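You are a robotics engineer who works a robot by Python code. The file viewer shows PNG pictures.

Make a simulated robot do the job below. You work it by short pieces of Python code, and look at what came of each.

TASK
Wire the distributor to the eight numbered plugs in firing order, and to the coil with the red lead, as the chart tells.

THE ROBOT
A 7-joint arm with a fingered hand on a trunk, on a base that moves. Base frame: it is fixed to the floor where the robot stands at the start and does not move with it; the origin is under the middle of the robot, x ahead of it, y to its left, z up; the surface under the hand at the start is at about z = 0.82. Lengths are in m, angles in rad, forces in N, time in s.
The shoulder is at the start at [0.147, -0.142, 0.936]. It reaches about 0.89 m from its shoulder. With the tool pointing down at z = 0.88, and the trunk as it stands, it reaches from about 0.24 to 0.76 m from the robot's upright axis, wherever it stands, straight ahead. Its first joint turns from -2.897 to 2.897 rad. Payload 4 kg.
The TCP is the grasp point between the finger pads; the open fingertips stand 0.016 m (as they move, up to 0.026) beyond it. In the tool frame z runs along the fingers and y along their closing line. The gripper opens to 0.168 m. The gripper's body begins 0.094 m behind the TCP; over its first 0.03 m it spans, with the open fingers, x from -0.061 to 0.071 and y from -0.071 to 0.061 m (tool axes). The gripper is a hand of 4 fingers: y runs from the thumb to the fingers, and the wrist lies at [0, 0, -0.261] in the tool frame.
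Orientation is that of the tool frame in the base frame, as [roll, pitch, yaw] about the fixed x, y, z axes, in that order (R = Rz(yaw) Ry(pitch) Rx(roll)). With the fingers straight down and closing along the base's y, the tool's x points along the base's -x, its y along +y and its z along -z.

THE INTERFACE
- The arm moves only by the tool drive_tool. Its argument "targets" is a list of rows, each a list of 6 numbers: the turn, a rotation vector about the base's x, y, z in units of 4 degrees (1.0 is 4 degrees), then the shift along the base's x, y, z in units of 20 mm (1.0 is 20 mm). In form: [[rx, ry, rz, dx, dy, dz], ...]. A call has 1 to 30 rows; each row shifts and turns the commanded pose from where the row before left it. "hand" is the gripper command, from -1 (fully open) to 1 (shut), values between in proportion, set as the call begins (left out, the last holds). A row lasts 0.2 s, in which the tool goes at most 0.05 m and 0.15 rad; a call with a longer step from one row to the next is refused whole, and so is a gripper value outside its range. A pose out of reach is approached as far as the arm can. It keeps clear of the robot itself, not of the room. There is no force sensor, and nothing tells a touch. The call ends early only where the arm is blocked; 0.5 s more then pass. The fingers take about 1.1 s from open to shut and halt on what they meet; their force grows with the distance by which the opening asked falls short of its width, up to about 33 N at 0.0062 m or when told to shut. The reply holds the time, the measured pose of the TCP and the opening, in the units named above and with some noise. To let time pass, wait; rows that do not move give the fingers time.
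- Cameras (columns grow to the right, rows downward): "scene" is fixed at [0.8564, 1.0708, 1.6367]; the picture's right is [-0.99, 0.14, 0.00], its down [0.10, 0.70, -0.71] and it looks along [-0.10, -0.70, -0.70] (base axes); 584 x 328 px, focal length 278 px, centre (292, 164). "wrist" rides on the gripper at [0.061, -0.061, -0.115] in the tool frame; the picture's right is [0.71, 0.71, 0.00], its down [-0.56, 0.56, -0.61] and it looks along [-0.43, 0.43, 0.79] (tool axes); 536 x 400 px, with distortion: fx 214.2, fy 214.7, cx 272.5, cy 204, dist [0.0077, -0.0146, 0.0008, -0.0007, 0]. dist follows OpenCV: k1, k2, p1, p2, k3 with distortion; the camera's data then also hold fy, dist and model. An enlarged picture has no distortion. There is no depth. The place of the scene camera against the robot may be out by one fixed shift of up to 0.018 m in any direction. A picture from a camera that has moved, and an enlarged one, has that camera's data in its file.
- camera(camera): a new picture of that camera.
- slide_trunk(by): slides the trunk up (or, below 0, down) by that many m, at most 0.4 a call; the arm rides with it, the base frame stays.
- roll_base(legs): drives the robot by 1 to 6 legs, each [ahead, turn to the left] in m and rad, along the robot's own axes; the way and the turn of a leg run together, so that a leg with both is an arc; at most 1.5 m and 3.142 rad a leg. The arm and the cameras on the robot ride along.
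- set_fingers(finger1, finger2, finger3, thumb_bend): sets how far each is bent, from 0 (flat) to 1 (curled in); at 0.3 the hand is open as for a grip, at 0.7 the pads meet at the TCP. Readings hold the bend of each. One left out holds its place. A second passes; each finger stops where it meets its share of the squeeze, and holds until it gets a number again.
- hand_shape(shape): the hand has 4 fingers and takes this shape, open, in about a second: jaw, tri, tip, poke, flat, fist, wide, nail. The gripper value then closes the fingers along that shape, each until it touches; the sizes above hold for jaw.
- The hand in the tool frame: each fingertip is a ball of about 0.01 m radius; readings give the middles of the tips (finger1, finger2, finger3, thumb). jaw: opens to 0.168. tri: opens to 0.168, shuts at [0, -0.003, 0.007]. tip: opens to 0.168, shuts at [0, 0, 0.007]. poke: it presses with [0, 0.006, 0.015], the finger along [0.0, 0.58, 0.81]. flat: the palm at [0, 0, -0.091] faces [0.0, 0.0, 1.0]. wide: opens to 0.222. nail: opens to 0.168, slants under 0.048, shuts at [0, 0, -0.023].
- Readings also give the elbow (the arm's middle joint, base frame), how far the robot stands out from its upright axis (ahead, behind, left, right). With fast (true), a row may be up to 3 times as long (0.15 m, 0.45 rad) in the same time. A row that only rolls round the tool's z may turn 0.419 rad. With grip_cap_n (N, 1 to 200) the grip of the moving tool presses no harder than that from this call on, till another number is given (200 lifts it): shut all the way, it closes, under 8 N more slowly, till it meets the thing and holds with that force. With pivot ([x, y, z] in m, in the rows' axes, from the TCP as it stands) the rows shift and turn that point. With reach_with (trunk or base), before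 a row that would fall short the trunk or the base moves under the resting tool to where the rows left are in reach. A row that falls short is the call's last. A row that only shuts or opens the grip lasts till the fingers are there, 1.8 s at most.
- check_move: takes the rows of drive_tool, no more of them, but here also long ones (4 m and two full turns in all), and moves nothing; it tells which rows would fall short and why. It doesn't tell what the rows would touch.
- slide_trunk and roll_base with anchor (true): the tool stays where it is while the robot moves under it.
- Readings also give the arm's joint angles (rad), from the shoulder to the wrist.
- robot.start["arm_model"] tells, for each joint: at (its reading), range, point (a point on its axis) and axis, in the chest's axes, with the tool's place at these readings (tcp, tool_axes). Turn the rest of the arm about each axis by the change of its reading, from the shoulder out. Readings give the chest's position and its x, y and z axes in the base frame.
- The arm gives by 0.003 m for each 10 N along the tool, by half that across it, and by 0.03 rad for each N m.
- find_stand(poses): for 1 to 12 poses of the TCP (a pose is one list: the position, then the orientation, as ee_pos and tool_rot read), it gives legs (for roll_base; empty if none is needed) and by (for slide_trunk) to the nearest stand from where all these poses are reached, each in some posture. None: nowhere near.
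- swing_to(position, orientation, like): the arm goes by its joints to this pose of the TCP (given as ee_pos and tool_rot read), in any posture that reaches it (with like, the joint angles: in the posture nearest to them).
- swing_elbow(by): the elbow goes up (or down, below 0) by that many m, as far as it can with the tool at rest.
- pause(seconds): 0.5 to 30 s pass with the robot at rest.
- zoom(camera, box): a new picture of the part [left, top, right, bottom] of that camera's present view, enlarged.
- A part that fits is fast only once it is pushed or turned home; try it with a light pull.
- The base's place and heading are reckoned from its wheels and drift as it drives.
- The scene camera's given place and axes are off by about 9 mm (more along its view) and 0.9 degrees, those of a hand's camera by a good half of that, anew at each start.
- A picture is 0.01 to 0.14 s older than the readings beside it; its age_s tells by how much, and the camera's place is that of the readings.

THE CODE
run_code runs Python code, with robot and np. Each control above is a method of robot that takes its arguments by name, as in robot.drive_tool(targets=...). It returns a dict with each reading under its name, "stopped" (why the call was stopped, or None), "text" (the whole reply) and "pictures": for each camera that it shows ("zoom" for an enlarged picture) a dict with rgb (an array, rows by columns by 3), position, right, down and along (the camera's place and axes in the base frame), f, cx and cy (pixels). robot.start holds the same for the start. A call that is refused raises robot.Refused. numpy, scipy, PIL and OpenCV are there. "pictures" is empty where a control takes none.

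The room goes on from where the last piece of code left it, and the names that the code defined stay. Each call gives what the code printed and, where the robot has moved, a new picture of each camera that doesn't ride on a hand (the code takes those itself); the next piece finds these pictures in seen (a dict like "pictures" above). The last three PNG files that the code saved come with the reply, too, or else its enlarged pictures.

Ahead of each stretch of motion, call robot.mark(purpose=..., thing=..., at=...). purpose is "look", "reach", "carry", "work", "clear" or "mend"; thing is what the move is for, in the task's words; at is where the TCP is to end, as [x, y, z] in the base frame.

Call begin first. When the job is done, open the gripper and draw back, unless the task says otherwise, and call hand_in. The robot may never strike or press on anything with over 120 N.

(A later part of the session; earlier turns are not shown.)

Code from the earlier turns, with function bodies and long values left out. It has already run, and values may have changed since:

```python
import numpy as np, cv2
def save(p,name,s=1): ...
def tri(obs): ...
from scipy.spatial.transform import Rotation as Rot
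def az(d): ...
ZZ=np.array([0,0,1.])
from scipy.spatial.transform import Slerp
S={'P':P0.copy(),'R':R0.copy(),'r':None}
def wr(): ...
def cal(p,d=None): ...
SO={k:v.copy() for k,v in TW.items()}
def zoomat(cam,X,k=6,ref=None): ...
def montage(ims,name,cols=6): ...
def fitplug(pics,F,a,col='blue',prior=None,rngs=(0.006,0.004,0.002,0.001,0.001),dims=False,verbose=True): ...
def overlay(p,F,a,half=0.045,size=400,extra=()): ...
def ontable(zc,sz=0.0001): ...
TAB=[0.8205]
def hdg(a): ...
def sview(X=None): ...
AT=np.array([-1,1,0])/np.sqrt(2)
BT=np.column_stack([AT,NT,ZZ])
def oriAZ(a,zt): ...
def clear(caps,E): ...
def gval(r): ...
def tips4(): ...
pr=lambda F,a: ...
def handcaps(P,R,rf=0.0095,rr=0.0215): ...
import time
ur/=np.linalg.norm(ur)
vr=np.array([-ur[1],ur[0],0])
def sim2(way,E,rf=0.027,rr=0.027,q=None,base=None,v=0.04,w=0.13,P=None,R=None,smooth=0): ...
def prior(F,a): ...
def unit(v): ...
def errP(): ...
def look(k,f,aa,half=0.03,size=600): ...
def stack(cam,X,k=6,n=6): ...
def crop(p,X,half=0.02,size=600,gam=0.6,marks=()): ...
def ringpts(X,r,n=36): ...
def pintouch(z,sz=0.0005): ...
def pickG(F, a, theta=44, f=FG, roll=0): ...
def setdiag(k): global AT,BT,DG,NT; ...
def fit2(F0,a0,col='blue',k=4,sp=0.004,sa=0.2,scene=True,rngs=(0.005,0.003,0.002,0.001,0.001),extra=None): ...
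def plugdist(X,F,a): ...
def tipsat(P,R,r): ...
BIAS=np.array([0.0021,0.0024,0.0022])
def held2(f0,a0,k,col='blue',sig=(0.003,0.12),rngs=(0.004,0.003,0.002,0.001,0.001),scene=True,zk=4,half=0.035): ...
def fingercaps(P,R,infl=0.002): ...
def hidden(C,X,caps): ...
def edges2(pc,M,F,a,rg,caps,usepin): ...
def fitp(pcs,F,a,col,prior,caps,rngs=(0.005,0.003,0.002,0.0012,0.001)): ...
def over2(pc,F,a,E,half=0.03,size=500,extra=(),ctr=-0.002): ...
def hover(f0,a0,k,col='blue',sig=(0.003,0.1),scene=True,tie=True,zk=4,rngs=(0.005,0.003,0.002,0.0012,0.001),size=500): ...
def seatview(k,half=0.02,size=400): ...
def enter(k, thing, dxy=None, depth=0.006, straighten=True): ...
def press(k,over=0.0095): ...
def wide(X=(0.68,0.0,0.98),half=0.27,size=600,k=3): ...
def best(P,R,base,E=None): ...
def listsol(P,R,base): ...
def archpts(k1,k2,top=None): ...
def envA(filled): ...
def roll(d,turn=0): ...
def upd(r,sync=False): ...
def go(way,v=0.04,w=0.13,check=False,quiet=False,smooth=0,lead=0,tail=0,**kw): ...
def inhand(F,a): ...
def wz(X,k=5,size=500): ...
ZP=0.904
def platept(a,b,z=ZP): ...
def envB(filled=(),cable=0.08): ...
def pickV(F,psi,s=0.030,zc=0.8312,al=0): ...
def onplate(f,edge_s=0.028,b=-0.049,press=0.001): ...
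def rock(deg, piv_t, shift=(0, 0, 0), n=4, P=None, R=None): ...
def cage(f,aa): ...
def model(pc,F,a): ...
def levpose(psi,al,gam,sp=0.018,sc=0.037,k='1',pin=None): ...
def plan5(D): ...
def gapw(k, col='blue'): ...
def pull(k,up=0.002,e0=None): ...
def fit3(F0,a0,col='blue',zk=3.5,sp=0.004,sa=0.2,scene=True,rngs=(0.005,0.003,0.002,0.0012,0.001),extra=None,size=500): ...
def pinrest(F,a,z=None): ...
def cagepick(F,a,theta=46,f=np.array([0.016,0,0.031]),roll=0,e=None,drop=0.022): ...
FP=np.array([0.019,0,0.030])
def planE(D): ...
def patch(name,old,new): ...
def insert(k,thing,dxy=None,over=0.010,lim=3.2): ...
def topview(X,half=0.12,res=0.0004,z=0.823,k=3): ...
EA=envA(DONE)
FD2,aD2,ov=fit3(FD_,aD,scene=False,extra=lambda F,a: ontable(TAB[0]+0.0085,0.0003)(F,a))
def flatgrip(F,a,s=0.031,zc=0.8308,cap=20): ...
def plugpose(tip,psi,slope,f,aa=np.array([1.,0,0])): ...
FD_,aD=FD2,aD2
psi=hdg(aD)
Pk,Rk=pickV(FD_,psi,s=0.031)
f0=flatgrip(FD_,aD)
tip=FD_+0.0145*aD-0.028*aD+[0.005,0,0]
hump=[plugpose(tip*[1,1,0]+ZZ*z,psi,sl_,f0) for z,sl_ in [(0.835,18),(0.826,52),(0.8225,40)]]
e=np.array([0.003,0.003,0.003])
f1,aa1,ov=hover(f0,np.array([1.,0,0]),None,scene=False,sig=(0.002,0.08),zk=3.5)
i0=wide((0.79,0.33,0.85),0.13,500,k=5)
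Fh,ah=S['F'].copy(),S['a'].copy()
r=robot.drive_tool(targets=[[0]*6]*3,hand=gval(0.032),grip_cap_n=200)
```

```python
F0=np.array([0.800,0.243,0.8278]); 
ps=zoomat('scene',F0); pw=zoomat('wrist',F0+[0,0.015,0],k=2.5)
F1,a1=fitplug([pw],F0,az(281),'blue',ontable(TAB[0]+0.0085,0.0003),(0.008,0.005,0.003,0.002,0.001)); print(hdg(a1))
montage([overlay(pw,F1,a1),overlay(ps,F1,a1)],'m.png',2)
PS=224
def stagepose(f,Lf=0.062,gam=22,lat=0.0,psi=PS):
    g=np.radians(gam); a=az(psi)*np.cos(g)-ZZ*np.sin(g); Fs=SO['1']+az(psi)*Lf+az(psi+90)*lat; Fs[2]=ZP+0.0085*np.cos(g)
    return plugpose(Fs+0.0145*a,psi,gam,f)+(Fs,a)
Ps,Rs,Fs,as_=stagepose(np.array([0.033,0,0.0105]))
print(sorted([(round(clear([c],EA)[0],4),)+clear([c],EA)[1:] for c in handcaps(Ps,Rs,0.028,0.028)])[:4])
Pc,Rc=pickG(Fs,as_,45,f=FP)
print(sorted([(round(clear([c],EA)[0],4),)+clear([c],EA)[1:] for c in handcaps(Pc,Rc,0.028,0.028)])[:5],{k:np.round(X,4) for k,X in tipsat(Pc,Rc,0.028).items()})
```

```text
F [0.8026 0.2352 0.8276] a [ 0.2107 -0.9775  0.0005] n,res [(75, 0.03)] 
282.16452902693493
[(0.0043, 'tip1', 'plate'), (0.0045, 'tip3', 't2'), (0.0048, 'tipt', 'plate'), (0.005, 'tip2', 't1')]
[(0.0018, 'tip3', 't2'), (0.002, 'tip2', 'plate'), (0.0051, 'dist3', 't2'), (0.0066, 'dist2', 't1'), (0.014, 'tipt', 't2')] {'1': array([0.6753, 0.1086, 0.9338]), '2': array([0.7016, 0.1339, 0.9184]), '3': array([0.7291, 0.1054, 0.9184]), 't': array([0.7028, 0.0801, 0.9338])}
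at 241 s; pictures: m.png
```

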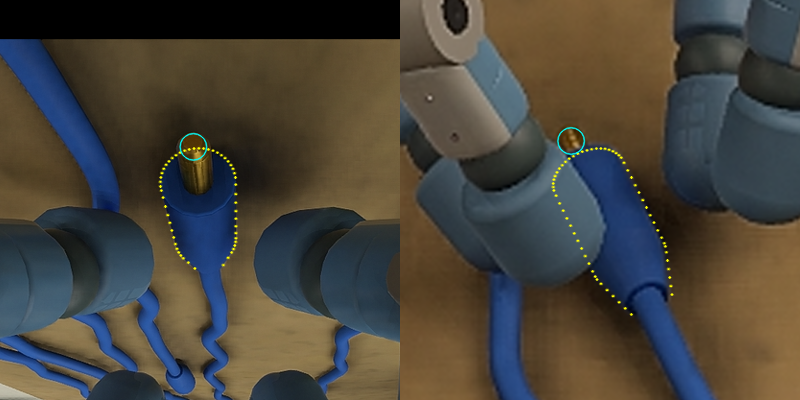

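```python
PS=220
Pk,Rk=pickV(F1,hdg(a1),s=0.031); robot.mark(purpose='reach',thing='third blue lead, near plug',at=list(map(float,Pk)))
go([(Pk-errP()+[0,0,0.03],Rk,0.015)],hand=gval(0.029))
FD_,aD,ov=fit3(F1,a1,scene=False,extra=lambda F,a: ontable(TAB[0]+0.0085,0.0003)(F,a))
def flatgrip(F,a,s=0.030,zc=0.8298,cap=20):
    Pk,Rk=pickV(F,hdg(a),s=s,zc=zc); e=errP()+[0,0.001,0.001]; c=clear(handcaps(Pk,Rk,0.029,0.029),EA)
    if c[0]<0.002: raise RuntimeError('tight %s'%(c,))
    go([(Pk-e+[0,0,0.012],Rk,0.016),(Pk-e,Rk,0.007)],quiet=True); print('resid',np.round((S['Pm']-Pk)*1000,1),tips4())
    go([(S['P']+[0,0,-0.001],Rk,0.002)],hand=1.0,grip_cap_n=cap,tail=4,quiet=True); print(tips4())
    f,aa=inhand(F,a); f[0]+=0.001; f[1]=0; f[2]=0.0102; return f
f0=flatgrip(FD_,aD); print(f0)
def stageway(f0,psi=None,lat=0.0):
    Ps,Rs,Fs,as_=stagepose(f0,psi=psi or PS,lat=lat); sl=Slerp([0,1],Rot.from_matrix([S['R'],Rs])); e=np.array([0.0025,0.003,0.003]); P0=S['P']
    mid=0.55*P0+0.45*Ps; mid[2]=0.962
    return [(P0+[0,0,0.02],S['R'],0.012),(P0*[1,1,0]+[0,0,0.92]+0.1*(Ps-P0)*[1,1,0],sl(0.25).as_matrix(),0.03),(mid,sl(0.7).as_matrix(),0.035),(Ps-e+[0,0,0.03],Rs,0.03),(Ps-e+[0,0,0.001],Rs,0.011)],Fs,as_
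way,Fs,as_=stageway(f0); sim2(way,EA,0.018,0.021,smooth=1); go(way,check=True,smooth=1)
montage(ov,'m.png',1)
```

```text
t 242.8 pos [0.7945 0.2661 0.8671] err mm [2.  3.6 3.1] deg [ 0.22 -0.18 -0.12] q [-0.21 -0.34  0.66  1.62 -0.    0.85 -2.  ] base [ 0.2066 -0.      0.0026  1.1043] bend [0.61, 0.61, 0.61, 0.61]
F [0.8022 0.2342 0.8276] heading 282.2 slope -0.0 cone z 0.8276 [(111, 0.04)]
resid [ 3.7 -2.2  4.8] r [27.2 28.5 27.4 27.3] z [6.6 7.7 7.2 6. ] lat [ 1.2 -0.5 -0.3 -0.3] zW [0.8342 0.8329 0.8342 0.8356]
r [18.9 16.3 18.4 27.3] z [6.8 6.7 6.9 6. ] lat [ 0.   0.   0.3 -0.3] zW [0.8343 0.8343 0.8346 0.8358]
[0.0279 0.     0.0102]
rows 11 unreached 0 margin 0.00 skel 0.241 arm (0.048, 'link1', 'tcoil') hand (0.0021, 'tipt', 'plate', array([0.694, 0.103, 0.93 ])) q [ 0.32 -0.72 -0.12  2.57 -0.11  0.32 -1.02]
16 every row is in reach
fingertips at the last pose, as now bent (base frame): [[0.683, 0.109, 0.923], [0.7, 0.122, 0.932], [0.716, 0.105, 0.932], [0.698, 0.082, 0.921]]
at 245 s; pictures: scene, m.png
```

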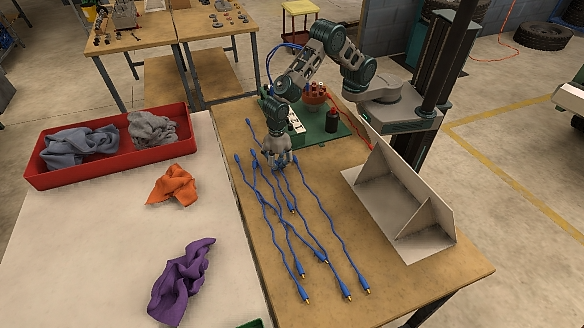

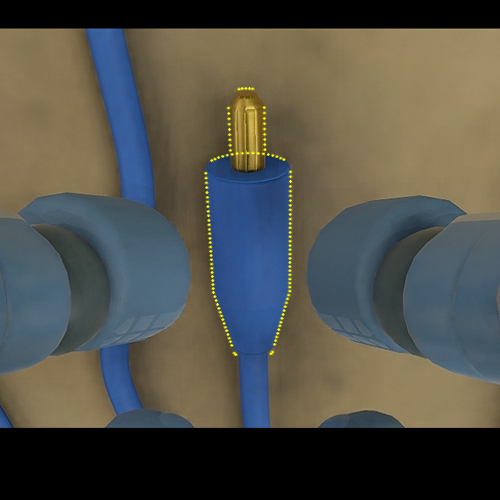

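```python
print(errP())
montage([wz(FD_-0.03*aD,2.5),wide((0.80,0.27,0.84),0.07,500,k=6)],'m.png',2)
```

```text
[0.0059 0.0023 0.0101]
at 245 s; pictures: m.png
```

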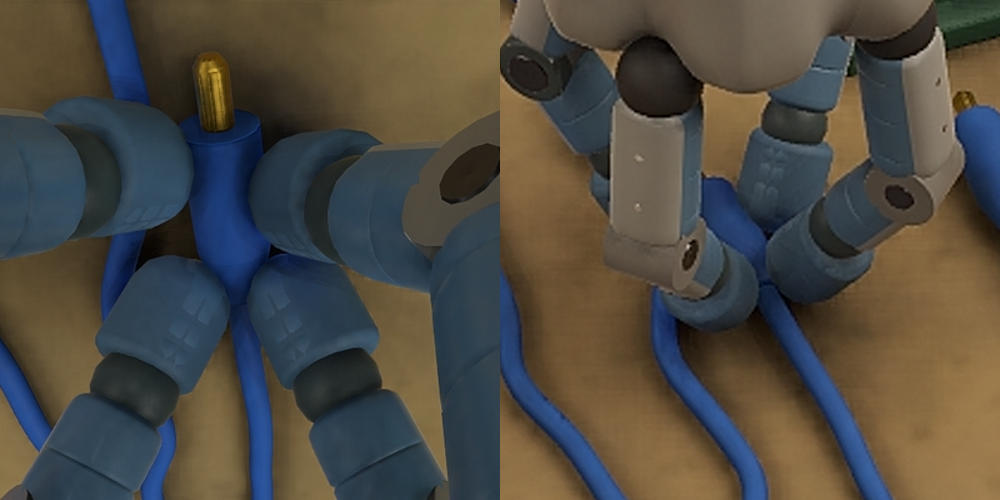

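```python
robot.mark(purpose='mend',thing='third blue lead, away from the neighbouring cable',at=list(map(float,S['Pm']+az(192)*0.014)))
go([(S['P']+[0.003,0,0.008],S['R'],0.005),(S['P']+[0.003,0,0.008]+az(192)*0.016,S['R'],0.006)]); print(tips4())
r=robot.drive_tool(targets=[[0]*6]*2,hand=gval(0.028),grip_cap_n=200); upd(r); print(tips4())
F0=S['Pm']+S['Rm']@AT*0.028; F0[2]=0.8278
FD_,aD,ov=fit3(F0,az(282),scene=False,zk=2.8,rngs=(0.008,0.005,0.003,0.002,0.001),extra=lambda F,a: ontable(TAB[0]+0.0085,0.0003)(F,a))
print(np.round(inhand(FD_,aD)[0]*1000,1))
montage(ov+[wz(FD_-0.03*aD,2.5)],'m.png',2)
```

```text
t 246.8 pos [0.7833 0.2587 0.844 ] err mm [2.1 3.1 4.8] deg [ 0.11 -0.25  0.31] q [-0.2  -0.37  0.68  1.7   0.    0.76 -2.01] base [ 0.2082 -0.0007  0.0028  1.1038] bend [0.69, 0.7, 0.68, 0.62]
r [13.2 11.8 13.4 23.5] z [3.9 3.8 5.2 4.9] lat [-0.4 -0.3 -0.5  0. ] zW [0.84   0.8402 0.8389 0.8392]
r [27.4 28.1 27.6 27.4] z [7.7 5.9 6.7 7.1] lat [-0.3 -0.6  0.3  0.6] zW [0.8347 0.8365 0.8359 0.8355]
F [0.7937 0.2307 0.8277] heading 285.1 slope -0.0 cone z 0.8276 [(94, 0.09)]
[28.7 -3.6 14.9]
at 248 s; pictures: scene, m.png
```

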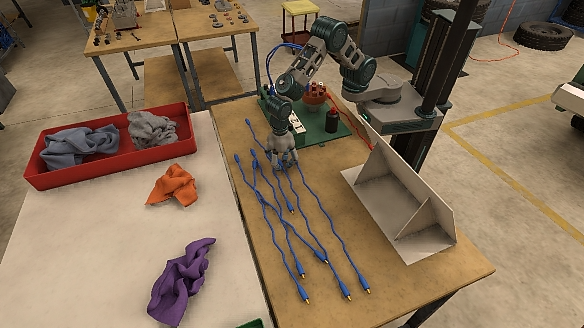

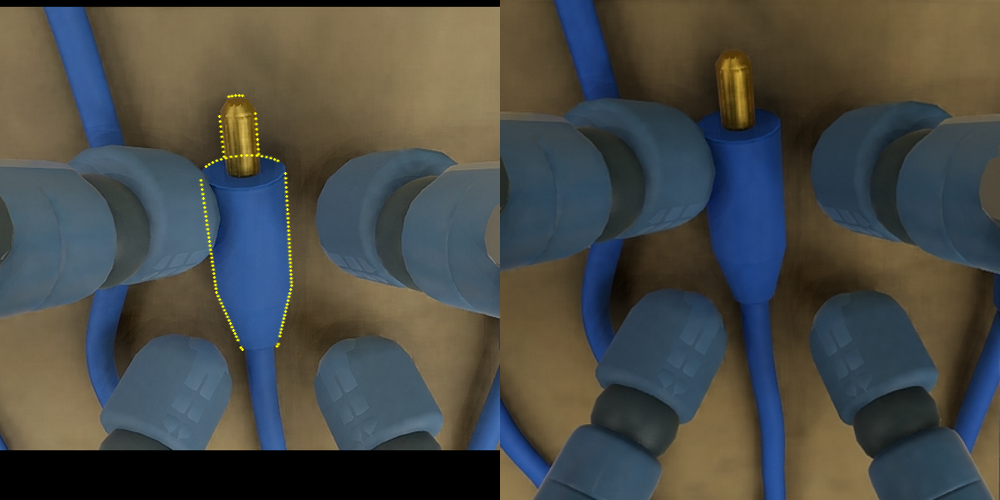

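```python
go([(S['P']-az(282)*0.0025+az(192)*0.0005+[0,0,-0.0055],S['R'],0.003)]); print(tips4())
go([(S['P']+[0,0,-0.0005],S['R'],0.002)],hand=1.0,grip_cap_n=20,tail=4); print(tips4())
f0,aa0=inhand(FD_,aD); print(f0)
f1,aa1,ov=hover(np.array([f0[0],0,0.0095]),np.array([1.,0,0]),None,scene=False,sig=(0.002,0.05),zk=3.5)
montage(ov+[wz(FD_-0.03*aD,2.5)],'m.png',2)
```

```text
t 249.1 pos [0.7836 0.2611 0.8385] err mm [3.4 3.2 4.8] deg [-0.05 -0.28  0.37] q [-0.2  -0.37  0.7   1.69  0.    0.75 -2.  ] base [ 0.2082 -0.0007  0.0024  1.1038] bend [0.62, 0.61, 0.61, 0.61]
r [27.5 28.1 27.6 27. ] z [6.2 5.9 6.7 6.3] lat [-0.4 -0.6  0.3  0.2] zW [0.8322 0.8325 0.8319 0.8323]
t 250.6 pos [0.783  0.2606 0.837 ] err mm [2.8 2.7 3.8] deg [ 0.06 -0.22  0.37] q [-0.2  -0.36  0.7   1.69  0.    0.75 -2.  ] base [ 0.2082 -0.0007  0.0027  1.1038] bend [0.65, 0.67, 0.68, 0.63]
r [20.8 16.  14.9 19.8] z [5.1 5.9 6.  5.6] lat [ 0.3  0.5 -0.4  0.8] zW [0.8318 0.8311 0.831  0.8314]
[ 0.0315 -0.0039  0.0094]

face [31.3  0.6  7.5] skew -0.2 theta 94.9 [(40, 0.1)] r [20.8 16.  14.9 19.8] z [5.1 5.9 6.  5.6] lat
at 251 s; pictures: scene, m.png
```

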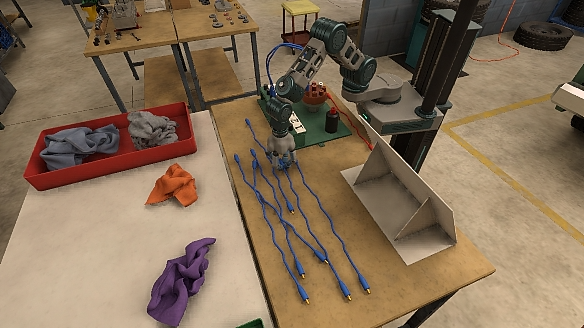

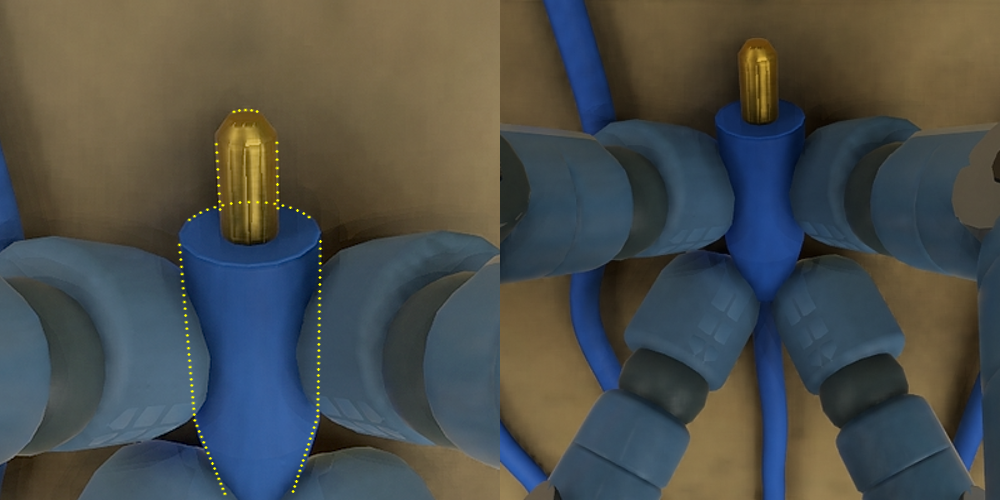

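```python
f0=np.array([0.032,0,0.009])
way,Fs,as_=stageway(f0)
robot.mark(purpose='carry',thing='third blue lead, onto the plate with its boot propped up',at=list(map(float,way[-1][0]+BIAS)))
go(way,smooth=1,w=0.14); print(tips4())
B=S['Rm']@BT; print('tower in hand',np.round(B.T@(SO['1']-S['Pm'])*1000,1),'face z',(S['Pm']+B@f0)[2])
montage([wz(Fs-0.04*as_,2.5),wide(Fs-0.04*as_,0.07,500,k=6)],'m.png',2)
```

```text
t 254.2 pos [0.7008 0.1086 0.9335] err mm [3.  3.  3.3] deg [-0.15 -0.03  0.39] q [ 0.27 -0.65 -0.13  2.56 -0.12  0.34 -1.04] base [ 0.2082 -0.0005  0.0025  1.104 ] bend [0.65, 0.67, 0.68, 0.63]
r [20.8 16.2 14.9 19.8] z [5.1 5.4 6.  5.6] lat [ 0.3  0.  -0.4  0.8] zW [0.9233 0.9327 0.9318 0.9229]
tower in hand [-31.2   0.1  16.9] face z 0.9132015656747771
at 255 s; pictures: scene, m.png
```

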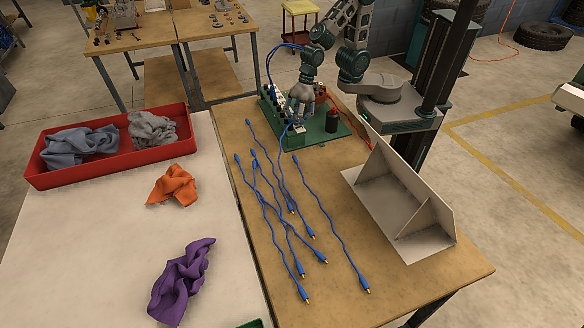

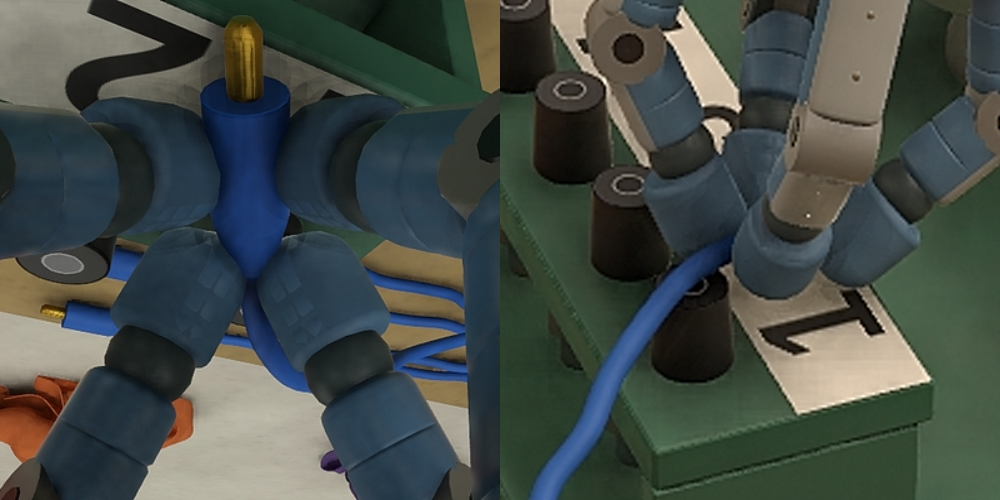

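```python
r=robot.drive_tool(targets=[[0]*6]*2,hand=gval(0.028),grip_cap_n=200); upd(r); print(tips4()); time.sleep(0.5)
F2,a2,ov=fit3(Fs,as_,zk=3,sp=0.005,sa=0.15,rngs=(0.006,0.004,0.003,0.002,0.001))
print('a,b',np.round([(F2-SO['1'])@ur,(F2-SO['1'])@vr],4),np.round(inhand(F2,a2)[0]*1000,1))
montage(ov+[wide(Fs-0.04*as_,0.07,500,k=6)],'m.png',3)
```

```text
r [28.4 27.9 28.  27.4] z [7.3 6.2 7.3 7.3] lat [-0.6 -0.1 -0.2 -0.6] zW [0.9189 0.935  0.934  0.9196]
F [0.6801 0.0917 0.9119] heading 220.0 slope 22.0 cone z 0.9269 [(0, 9), (0, 9)]
a,b [ 0.0291 -0.0547] [32.9  0.6  9.9]
at 256 s; pictures: scene, m.png
```

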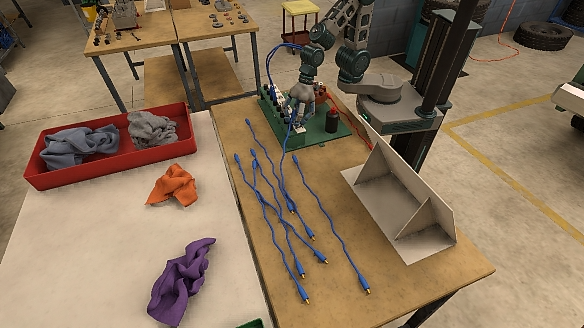

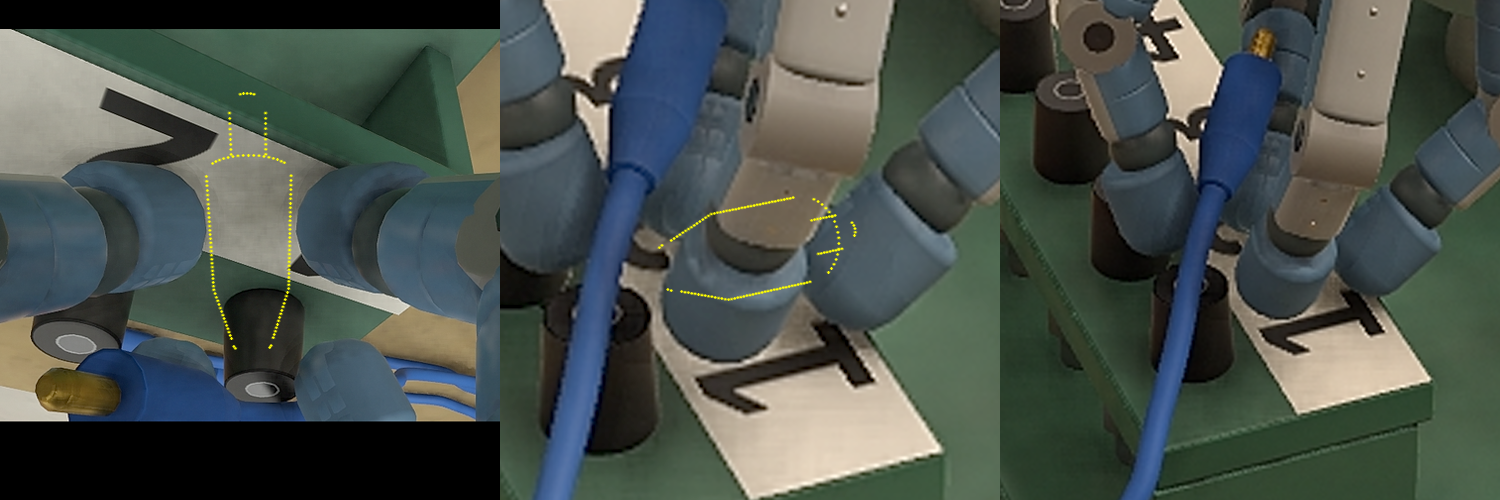

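```python
w=wr(); save(w,'w.png',1.5)
ps=stack('scene',Fs-0.04*as_,n=2); save(ps,'z.png',2)
```

```text
at 256 s; pictures: w.png, z.png
```

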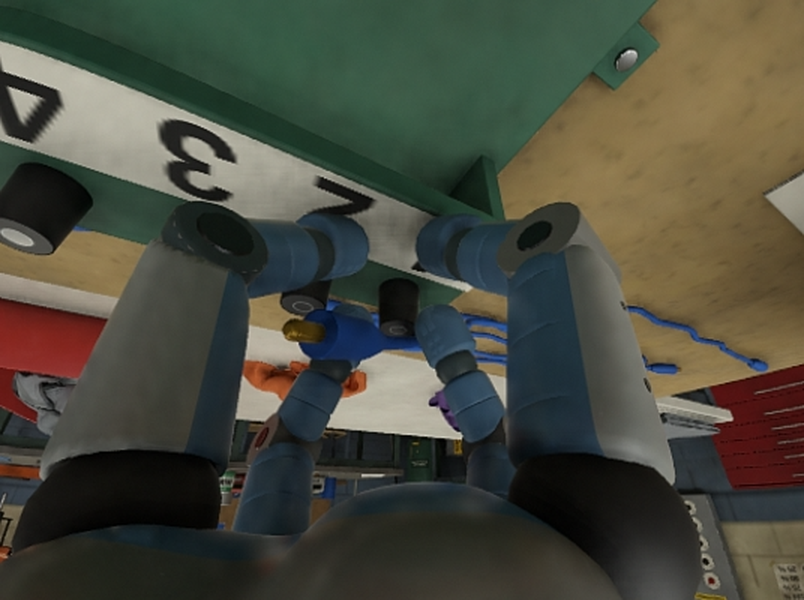

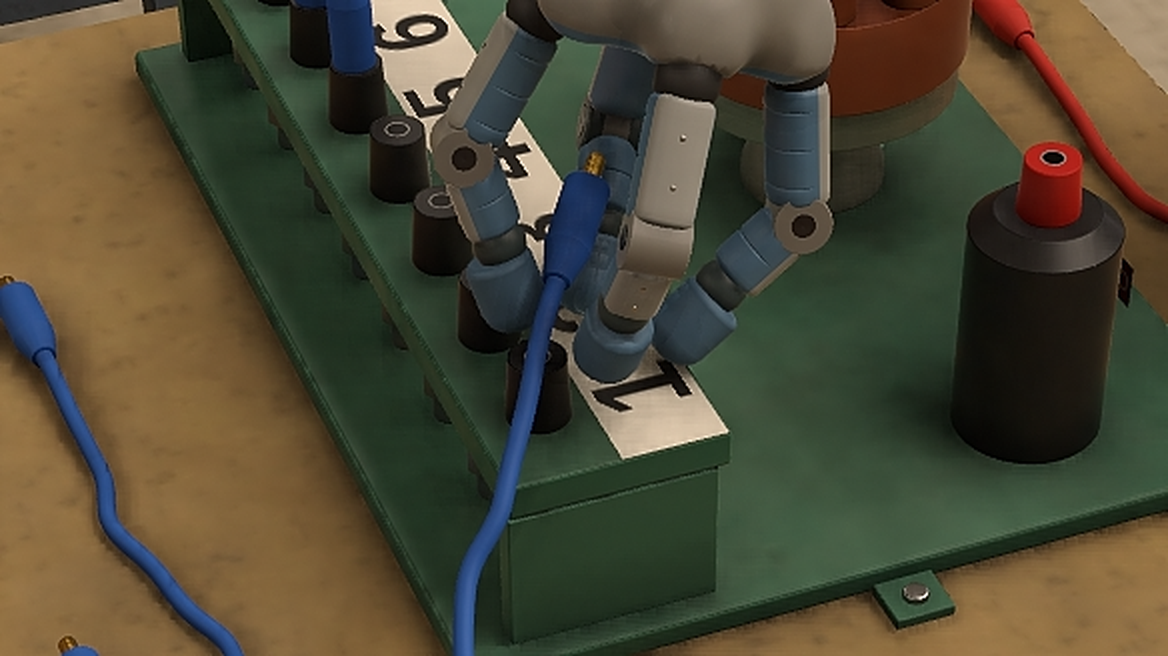

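```python
tipX,e1_=tri([(cal(w),291/1.5,331/1.5),(cal(ps),596/2,155/2)]); endX,e2_=tri([(cal(w),385/1.5,338/1.5),(cal(ps),556/2,278/2)])
print(tipX,e1_,endX,e2_,np.linalg.norm(tipX-endX))
a0=unit(tipX-endX); F2,a2,ov=fit3(tipX-0.0145*a0,a0,zk=3,sp=0.004,sa=0.1,rngs=(0.003,0.002,0.001))
print('in hand',np.round(inhand(F2,a2)[0]*1000,1),inhand(F2,a2)[1])
for s in (0.04,0.06,0.08,0.1): X=F2-s*a2; print(s,X,np.round([(X-SO['1'])@ur,(X-SO['1'])@vr],4))
montage(ov,'m.png',2)
```

```text
[0.6954 0.0669 0.9638] [0.0010573259469865534, 0.001057325946986154] [0.7158 0.1144 0.9458] [0.0029771816607559033, 0.002977181660755965] 0.05473736835304192
F [0.7011 0.0759 0.9586] heading 245.4 slope -17.6 cone z 0.9466 [(74, 0.18), (116, 0.16)]
in hand [ 10.2 -25.2 -31.2] [ 0.6892 -0.4032 -0.602 ]
0.04 [0.717  0.1106 0.9466] [ 0.0183 -0.0148]
0.06 [0.7249 0.1279 0.9405] [ 0.003  -0.0034]
0.08 [0.7329 0.1452 0.9345] [-0.0123  0.008 ]
0.1 [0.7408 0.1625 0.9284] [-0.0276  0.0194]
at 256 s; pictures: m.png
```

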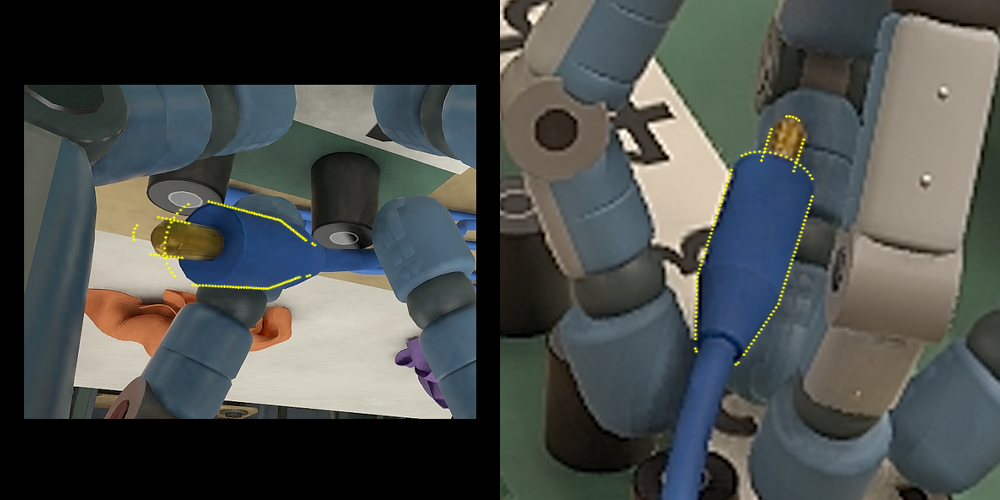

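```python
robot.mark(purpose='reach',thing='third blue lead, fingers round the boot',at=list(map(float,S['Pm']+[0.005,0,0.025])))
go([(S['P']+[0.002,-0.002,0.005],S['R'],0.004)],quiet=True)
r=robot.set_fingers(finger2=0.665,finger3=0.665,finger1=0.54,thumb_bend=0.54); upd(r); print(tips4()); time.sleep(0.3)
w=wr(); save(w,'w.png',1.5)
ps=stack('scene',Fs-0.04*as_,n=2); save(ps,'z.png',2)
```

```text
r [43.3 17.9 19.  43. ] z [6.4 6.5 6.9 7.3] lat [0.2 0.7 0.2 0.2] zW [0.9215 0.9374 0.9376 0.9208]
at 258 s; pictures: scene, w.png, z.png
```

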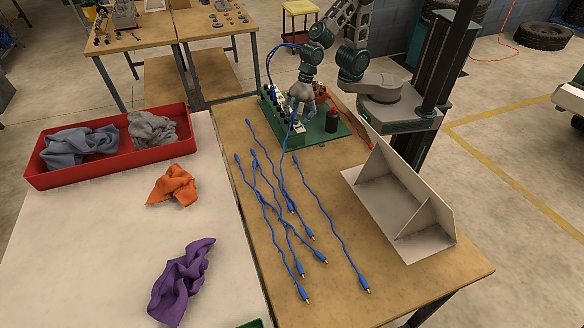

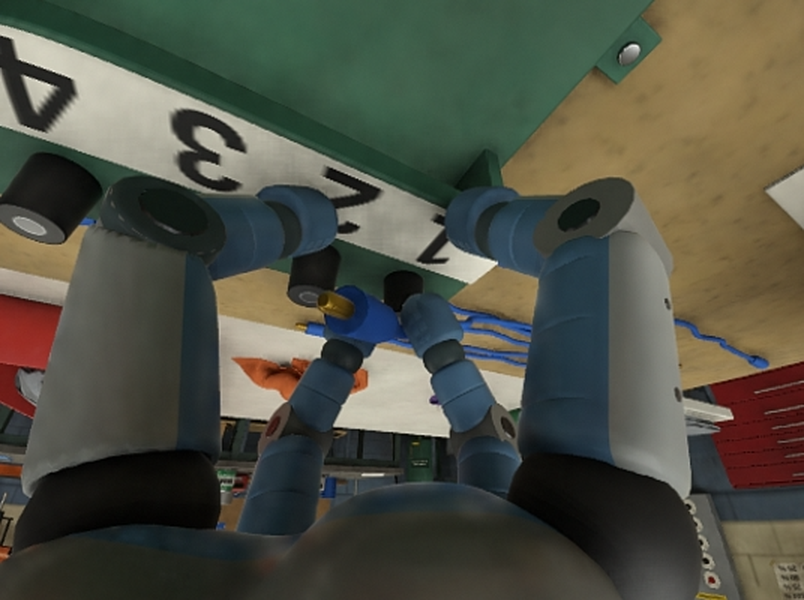

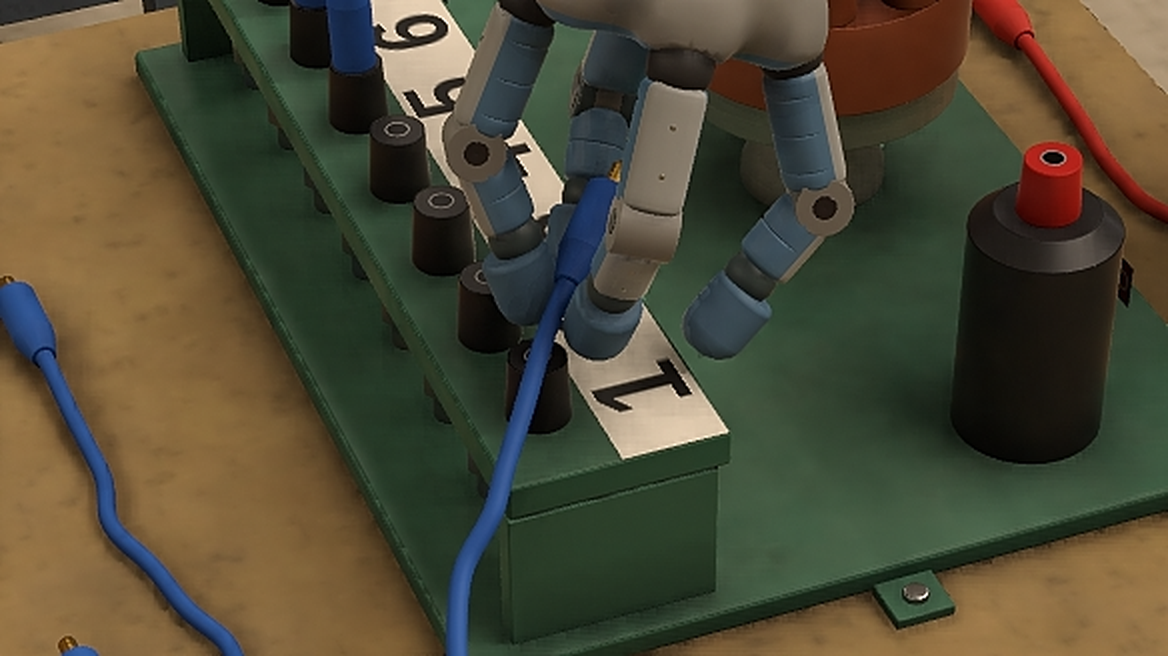

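```python
tipX,e1_=tri([(cal(w),324/1.5,299/1.5),(cal(ps),616/2,163/2)]); endX,e2_=tri([(cal(w),400/1.5,330/1.5),(cal(ps),567/2,279/2)])
print(tipX,e1_,endX,e2_,np.linalg.norm(tipX-endX))
a0=unit(tipX-endX); F2,a2,ov=fit3(tipX-0.0145*a0,a0,zk=3,sp=0.003,sa=0.08,rngs=(0.003,0.002,0.001))
cage(*inhand(F2,a2))
TR=np.array([-0.013,0,0.0066]); Xt=S['Pm']+S['Rm']@BT@TR; print('trough',Xt)
def troughpose(Xt,psi,al):
    R=pickV(np.zeros(3),psi,al=al)[1]; return Xt-R@(BT@TR),R
psi=hdg(a2); e=errP()
way=[troughpose(Xt+[0,0,z],p_,al) for z,p_,al in [(0.002,psi-6,-10),(0.004,psi,8),(0.006,psi,28),(0.007,psi,50)]]
sim2(way,EA,0.018,0.043,P=S['Pm']); go([(P-e,R) for P,R in way],check=True)
montage(ov,'m.png',2)
```

```text
[0.688  0.0688 0.9604] [0.0016775179376551333, 0.0016775179376550325] [0.7123 0.1167 0.9469] [0.002755673902157078, 0.002755673902156811] 0.055412440407599996
F [0.6923 0.0794 0.9569] heading 234.6 slope -18.2 cone z 0.9444 [(88, 0.13), (36, 0.29)]
front s 13.7 off 33.2 lat 30.5; rear s 45.5 off 5.6 lat 13.2; 
trough [0.7133 0.1156 0.9376]
rows 11 unreached 5 margin 0.00 skel 0.18 arm (0.048, 'link1', 'tcoil') hand (0.0041, 'tip2', 't1', array([0.702, 0.106, 0.94 ])) q [-0.66  0.1   0.79  1.61  1.47  1.25 -2.52]
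12 would fall short: row 10, 11, 12 (row 10: joint 5 at its end (1 is at the shoulder); short by 0.001 m and 0.052 rad; no clear posture reaches the last pose from here; it does with the base 0.1 m ahead and 0.0 to the left; it does with the tool turned by [0.105, 0.14, -0.192] rad about the base axes; with reach_with the robot looks for a place from which the rows are in reach)
fingertips at the last pose, as now bent (base frame): [[0.673, 0.111, 0.977], [0.703, 0.123, 0.944], [0.724, 0.108, 0.943], [0.722, 0.075, 0.977]]
at 258 s; pictures: scene, m.png
```

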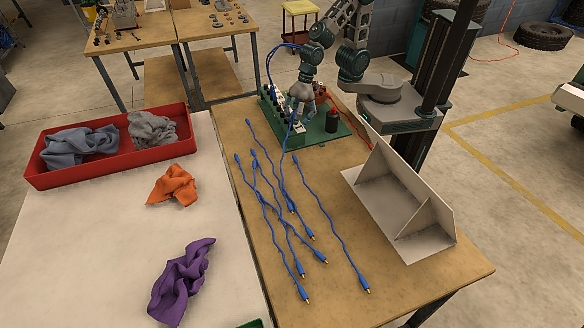

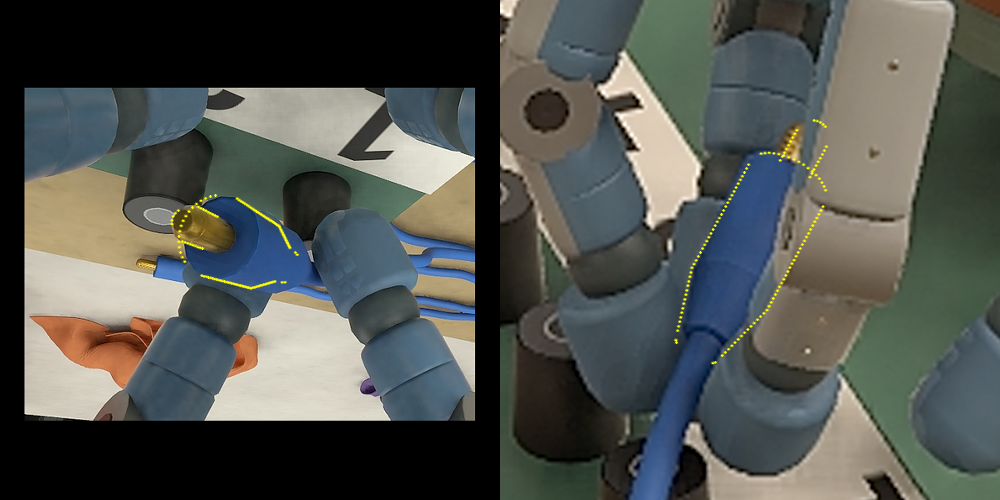

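```python
for X,p_,al in [((0.83,0.10,0.875),278,42),((0.83,0.10,0.875),285,45),((0.76,0.11,0.95),268,50),((0.73,0.11,0.95),262,48),((0.715,0.11,0.945),255,46)]:
    P,R=troughpose(np.array(X),p_,al); b=best(P,R,S['base']); print(X,p_,al,'none' if b is None else ('m %.2f sk %.3f'%b[1:3],np.round(b[3],2)),clear(handcaps(P,R,0.018,0.04),EA))
```

```text
(0.83, 0.1, 0.875) 278 42 ('m 0.39 sk 0.177', array([-0.6 ,  0.04,  0.93,  1.42,  1.07,  0.8 , -2.74])) (0.02354448974947462, 'tip1', 'plate')
(0.83, 0.1, 0.875) 285 45 ('m 0.42 sk 0.154', array([-0.9 ,  0.42,  0.95,  1.43,  1.04,  0.65, -2.85])) (0.018630606295539916, 'prox2', 'plate')
(0.76, 0.11, 0.95) 268 50 none (0.011135477991635834, 'tip2', 't1')
(0.73, 0.11, 0.95) 262 48 none (0.010725369272946698, 'tip2', 't1')
(0.715, 0.11, 0.945) 255 46 none (0.007432347523779581, 'tip3', 't1')
at 258 s; pictures: none, as the robot has not moved
```

```python
e=np.array([0.0025,0.003,0.003])
way=[troughpose(np.array(X),p_,al) for X,p_,al in [((0.715,0.114,0.951),240,-8),((0.77,0.105,0.956),262,12),((0.83,0.094,0.945),280,30),((0.835,0.072,0.872),284,42)]]
sim2(way,EA,0.018,0.043,P=S['Pm'])
robot.mark(purpose='carry',thing='third blue lead, to where the fingers can close round the boot',at=list(map(float,way[-1][0])))
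go([(P-e,R,0.018) for P,R in way],w=0.11,smooth=1); print(tips4()); time.sleep(0.3)
t=np.radians(55); f=np.array([0.026,0,0.024]); aa=unit([np.sin(t),0,np.cos(t)])
montage([wz(S['Pm']+S['Rm']@BT@np.array([0.01,0,0.012]),2.5),cv2.resize(sview(),(500,500))],'m.png',2)
```

```text
rows 13 unreached 0 margin 0.06 skel 0.202 arm (0.05, 'link1', 'ta') hand (0.0045, 'tip2', 't1', array([0.703, 0.106, 0.94 ])) q [-0.08 -0.63  0.89  1.53  1.03  0.8  -2.64]
t 261.8 pos [0.8346 0.0667 0.8858] err mm [0.8 2.8 3.2] deg [-0.34  0.23  0.26] q [-0.08 -0.63  0.88  1.54  1.04  0.8  -2.65] base [ 0.2084 -0.0004  0.0025  1.1035] bend [0.54, 0.66, 0.66, 0.54]
r [43.3 17.9 19.  43. ] z [6.4 6.5 6.9 7.3] lat [0.2 0.7 0.2 0.2] zW [0.9017 0.8729 0.8715 0.9008]
at 262 s; pictures: scene, m.png
```

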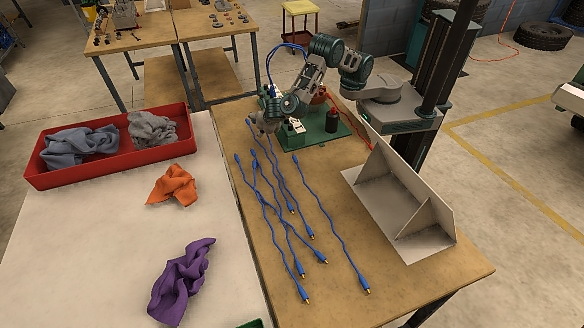

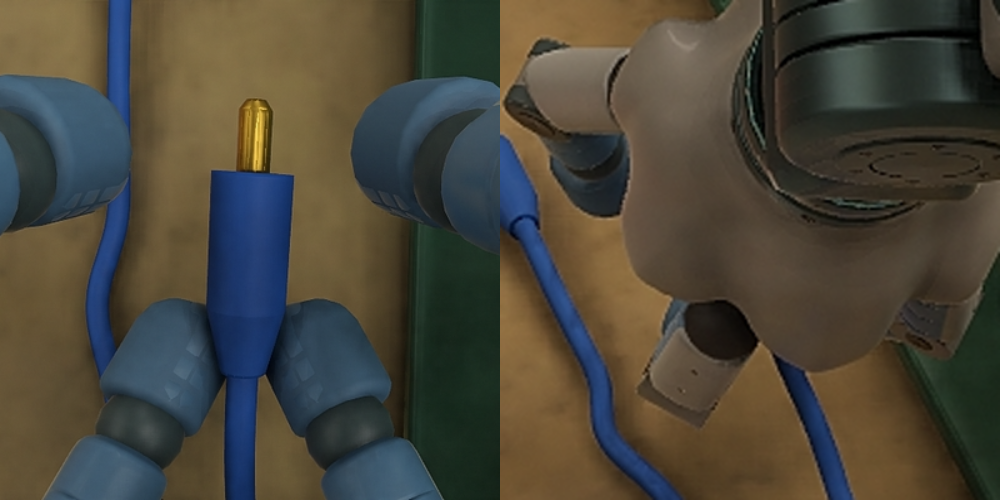

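```python
import inspect
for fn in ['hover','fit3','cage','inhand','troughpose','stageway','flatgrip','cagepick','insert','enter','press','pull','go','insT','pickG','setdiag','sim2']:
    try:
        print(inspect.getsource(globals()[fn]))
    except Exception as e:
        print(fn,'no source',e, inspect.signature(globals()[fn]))
```

```text
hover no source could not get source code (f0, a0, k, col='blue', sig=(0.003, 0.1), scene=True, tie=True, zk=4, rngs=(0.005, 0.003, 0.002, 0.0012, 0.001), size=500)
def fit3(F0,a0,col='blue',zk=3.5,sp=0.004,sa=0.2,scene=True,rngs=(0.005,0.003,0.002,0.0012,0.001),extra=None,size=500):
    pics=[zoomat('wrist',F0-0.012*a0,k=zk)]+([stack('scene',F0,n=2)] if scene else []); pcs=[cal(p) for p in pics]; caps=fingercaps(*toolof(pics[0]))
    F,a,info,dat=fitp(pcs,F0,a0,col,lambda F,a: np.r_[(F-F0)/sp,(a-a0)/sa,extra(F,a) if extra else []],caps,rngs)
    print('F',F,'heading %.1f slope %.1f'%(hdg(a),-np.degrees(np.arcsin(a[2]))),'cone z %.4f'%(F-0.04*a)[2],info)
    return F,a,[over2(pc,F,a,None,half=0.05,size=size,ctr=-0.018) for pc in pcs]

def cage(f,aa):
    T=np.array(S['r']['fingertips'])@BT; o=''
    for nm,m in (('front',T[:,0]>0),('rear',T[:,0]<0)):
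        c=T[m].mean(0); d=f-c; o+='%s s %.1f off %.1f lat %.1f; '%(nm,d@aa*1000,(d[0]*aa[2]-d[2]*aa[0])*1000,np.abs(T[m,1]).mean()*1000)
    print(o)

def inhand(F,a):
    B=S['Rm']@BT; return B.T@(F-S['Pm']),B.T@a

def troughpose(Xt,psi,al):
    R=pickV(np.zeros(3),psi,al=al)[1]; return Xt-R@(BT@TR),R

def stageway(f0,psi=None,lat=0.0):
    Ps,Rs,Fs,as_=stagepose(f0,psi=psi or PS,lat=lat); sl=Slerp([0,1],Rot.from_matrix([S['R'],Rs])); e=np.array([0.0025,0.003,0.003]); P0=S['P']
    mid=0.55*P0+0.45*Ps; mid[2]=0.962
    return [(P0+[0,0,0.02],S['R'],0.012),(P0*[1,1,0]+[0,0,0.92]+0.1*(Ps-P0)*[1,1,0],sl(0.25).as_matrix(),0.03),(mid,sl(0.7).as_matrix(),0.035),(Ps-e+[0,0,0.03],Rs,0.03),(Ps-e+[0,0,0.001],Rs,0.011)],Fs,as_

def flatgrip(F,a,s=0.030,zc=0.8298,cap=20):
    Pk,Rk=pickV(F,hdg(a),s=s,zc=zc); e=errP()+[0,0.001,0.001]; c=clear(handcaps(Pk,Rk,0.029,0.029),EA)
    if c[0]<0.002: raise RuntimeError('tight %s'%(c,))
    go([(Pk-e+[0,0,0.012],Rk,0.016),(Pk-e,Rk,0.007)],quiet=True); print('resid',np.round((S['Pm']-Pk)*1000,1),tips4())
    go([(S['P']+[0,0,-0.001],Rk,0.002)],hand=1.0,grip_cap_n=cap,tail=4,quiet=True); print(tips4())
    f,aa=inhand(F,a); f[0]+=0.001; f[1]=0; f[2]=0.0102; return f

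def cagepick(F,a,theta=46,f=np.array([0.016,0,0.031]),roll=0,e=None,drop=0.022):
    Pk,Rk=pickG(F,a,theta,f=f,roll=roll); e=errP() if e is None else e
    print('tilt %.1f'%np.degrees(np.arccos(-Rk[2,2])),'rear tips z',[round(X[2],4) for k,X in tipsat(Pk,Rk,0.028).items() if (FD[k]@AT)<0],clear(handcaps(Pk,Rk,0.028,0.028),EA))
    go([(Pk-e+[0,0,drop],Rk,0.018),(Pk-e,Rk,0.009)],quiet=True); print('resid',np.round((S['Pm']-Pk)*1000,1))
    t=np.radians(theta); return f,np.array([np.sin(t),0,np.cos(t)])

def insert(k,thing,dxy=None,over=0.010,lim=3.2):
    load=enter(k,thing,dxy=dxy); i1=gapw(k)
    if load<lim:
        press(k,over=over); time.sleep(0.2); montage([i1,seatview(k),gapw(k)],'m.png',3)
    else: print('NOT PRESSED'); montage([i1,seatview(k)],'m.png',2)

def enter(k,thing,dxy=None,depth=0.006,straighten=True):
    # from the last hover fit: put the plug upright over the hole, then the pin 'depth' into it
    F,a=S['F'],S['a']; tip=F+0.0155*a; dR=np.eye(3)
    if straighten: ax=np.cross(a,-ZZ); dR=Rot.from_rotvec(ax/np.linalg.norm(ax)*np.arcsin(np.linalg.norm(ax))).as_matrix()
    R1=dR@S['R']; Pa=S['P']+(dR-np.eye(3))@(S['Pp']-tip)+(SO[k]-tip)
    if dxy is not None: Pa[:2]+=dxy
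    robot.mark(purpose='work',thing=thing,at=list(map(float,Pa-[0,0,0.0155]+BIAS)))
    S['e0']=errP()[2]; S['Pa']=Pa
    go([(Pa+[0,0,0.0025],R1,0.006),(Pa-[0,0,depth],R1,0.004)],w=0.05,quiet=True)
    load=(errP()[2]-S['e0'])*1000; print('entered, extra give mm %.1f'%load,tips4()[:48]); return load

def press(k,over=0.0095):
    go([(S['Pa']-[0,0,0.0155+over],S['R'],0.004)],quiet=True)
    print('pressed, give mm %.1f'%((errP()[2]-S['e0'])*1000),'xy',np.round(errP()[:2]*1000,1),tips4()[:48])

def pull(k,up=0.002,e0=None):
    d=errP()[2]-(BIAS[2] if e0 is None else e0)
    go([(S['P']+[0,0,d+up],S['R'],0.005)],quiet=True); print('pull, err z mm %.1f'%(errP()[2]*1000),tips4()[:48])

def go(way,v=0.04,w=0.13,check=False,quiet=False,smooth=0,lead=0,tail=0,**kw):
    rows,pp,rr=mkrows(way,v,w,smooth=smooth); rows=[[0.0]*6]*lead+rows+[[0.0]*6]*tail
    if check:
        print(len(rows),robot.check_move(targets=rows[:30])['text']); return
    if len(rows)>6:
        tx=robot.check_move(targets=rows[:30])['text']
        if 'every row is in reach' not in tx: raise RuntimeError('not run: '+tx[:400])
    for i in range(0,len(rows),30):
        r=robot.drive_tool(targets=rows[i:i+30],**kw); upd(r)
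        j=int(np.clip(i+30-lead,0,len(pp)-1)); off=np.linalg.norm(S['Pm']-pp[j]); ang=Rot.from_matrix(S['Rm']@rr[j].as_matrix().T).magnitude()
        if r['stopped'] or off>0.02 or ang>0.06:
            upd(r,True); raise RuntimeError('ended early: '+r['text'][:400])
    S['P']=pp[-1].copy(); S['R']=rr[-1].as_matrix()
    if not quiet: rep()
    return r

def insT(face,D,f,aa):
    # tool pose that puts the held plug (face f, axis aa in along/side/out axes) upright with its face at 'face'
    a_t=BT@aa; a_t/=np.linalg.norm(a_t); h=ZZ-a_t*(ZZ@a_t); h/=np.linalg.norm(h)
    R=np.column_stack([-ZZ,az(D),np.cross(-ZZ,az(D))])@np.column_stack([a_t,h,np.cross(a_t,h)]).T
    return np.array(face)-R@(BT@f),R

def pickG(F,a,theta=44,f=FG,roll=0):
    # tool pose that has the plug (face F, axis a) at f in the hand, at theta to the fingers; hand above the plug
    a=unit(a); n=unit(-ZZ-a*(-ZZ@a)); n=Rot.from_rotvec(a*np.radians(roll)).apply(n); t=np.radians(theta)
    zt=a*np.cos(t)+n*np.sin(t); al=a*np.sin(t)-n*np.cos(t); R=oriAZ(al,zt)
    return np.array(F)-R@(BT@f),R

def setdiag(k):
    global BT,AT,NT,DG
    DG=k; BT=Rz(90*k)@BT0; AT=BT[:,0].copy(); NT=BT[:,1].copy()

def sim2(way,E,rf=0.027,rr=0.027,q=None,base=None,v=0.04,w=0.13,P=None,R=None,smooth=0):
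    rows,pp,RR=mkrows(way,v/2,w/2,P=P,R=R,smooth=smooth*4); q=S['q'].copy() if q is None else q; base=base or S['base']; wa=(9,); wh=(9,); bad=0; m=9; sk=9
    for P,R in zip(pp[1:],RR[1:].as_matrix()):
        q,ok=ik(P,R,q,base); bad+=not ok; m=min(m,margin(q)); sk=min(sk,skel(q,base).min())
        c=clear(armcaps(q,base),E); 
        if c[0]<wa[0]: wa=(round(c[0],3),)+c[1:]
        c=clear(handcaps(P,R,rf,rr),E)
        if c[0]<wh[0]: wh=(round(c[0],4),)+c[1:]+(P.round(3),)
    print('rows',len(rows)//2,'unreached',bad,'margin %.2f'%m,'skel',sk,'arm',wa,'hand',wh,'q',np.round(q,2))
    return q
at 262 s; pictures: none, as the robot has not moved
```

```python
t=np.radians(62)
f,aa=hover(np.array([0.026,0,0.016]),np.array([np.sin(t),0,np.cos(t)]),None,sig=(0.006,0.25),scene=True)
cage(f,aa); print(tips4())
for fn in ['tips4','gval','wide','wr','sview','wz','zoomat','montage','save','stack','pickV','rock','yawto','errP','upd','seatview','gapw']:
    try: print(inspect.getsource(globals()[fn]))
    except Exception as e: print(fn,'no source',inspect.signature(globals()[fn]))
```

```text
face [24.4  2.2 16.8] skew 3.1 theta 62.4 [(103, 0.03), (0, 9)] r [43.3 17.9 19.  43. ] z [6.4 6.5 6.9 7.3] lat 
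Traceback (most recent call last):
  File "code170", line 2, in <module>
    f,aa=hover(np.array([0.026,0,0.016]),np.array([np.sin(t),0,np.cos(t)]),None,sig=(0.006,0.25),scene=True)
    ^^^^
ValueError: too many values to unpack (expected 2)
at 262 s; pictures: 846_zoom.png, 847_zoom.png, 848_zoom.png
```

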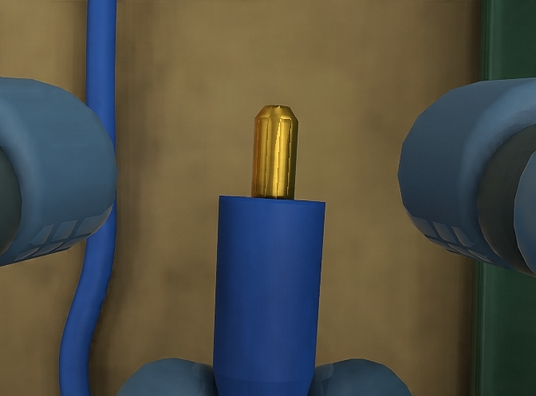

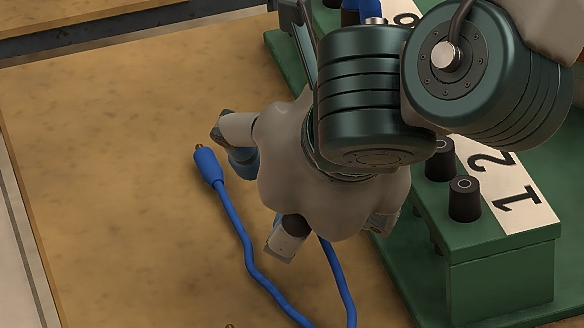

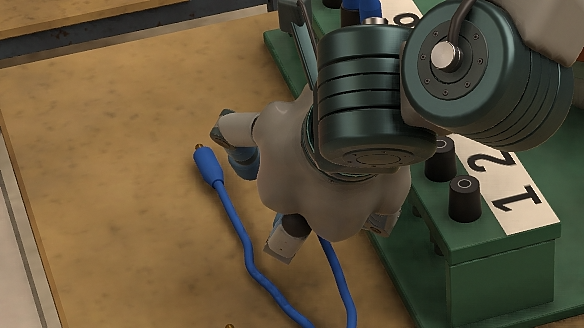

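```python
o=hover(np.array([0.0244,0.002,0.0168]),np.array([np.sin(t),0,np.cos(t)]),None,sig=(0.006,0.25),scene=False)
print([type(x) for x in o]); f,aa=o[0],o[1]
cage(f,aa); print(tips4())
print(TR, S['F'],S['a'])
montage(o[2],'m.png',2)
```

```text
face [24.4  2.2 16.8] skew 3.1 theta 62.3 [(105, 0.03)] r [43.3 17.9 19.  43. ] z [6.4 6.5 6.9 7.3] lat 
[<class 'numpy.ndarray'>, <class 'numpy.ndarray'>, <class 'list'>]
front s -0.7 off -11.7 lat 30.5; rear s 37.8 off 8.3 lat 13.2; 
r [43.3 17.9 19.  43. ] z [6.4 6.5 6.9 7.3] lat [0.2 0.7 0.2 0.2] zW [0.9017 0.8729 0.8715 0.9008]
[-0.013   0.      0.0066] [0.8413 0.0375 0.8901] [ 0.1866 -0.9497  0.2516]
at 262 s; pictures: m.png
```

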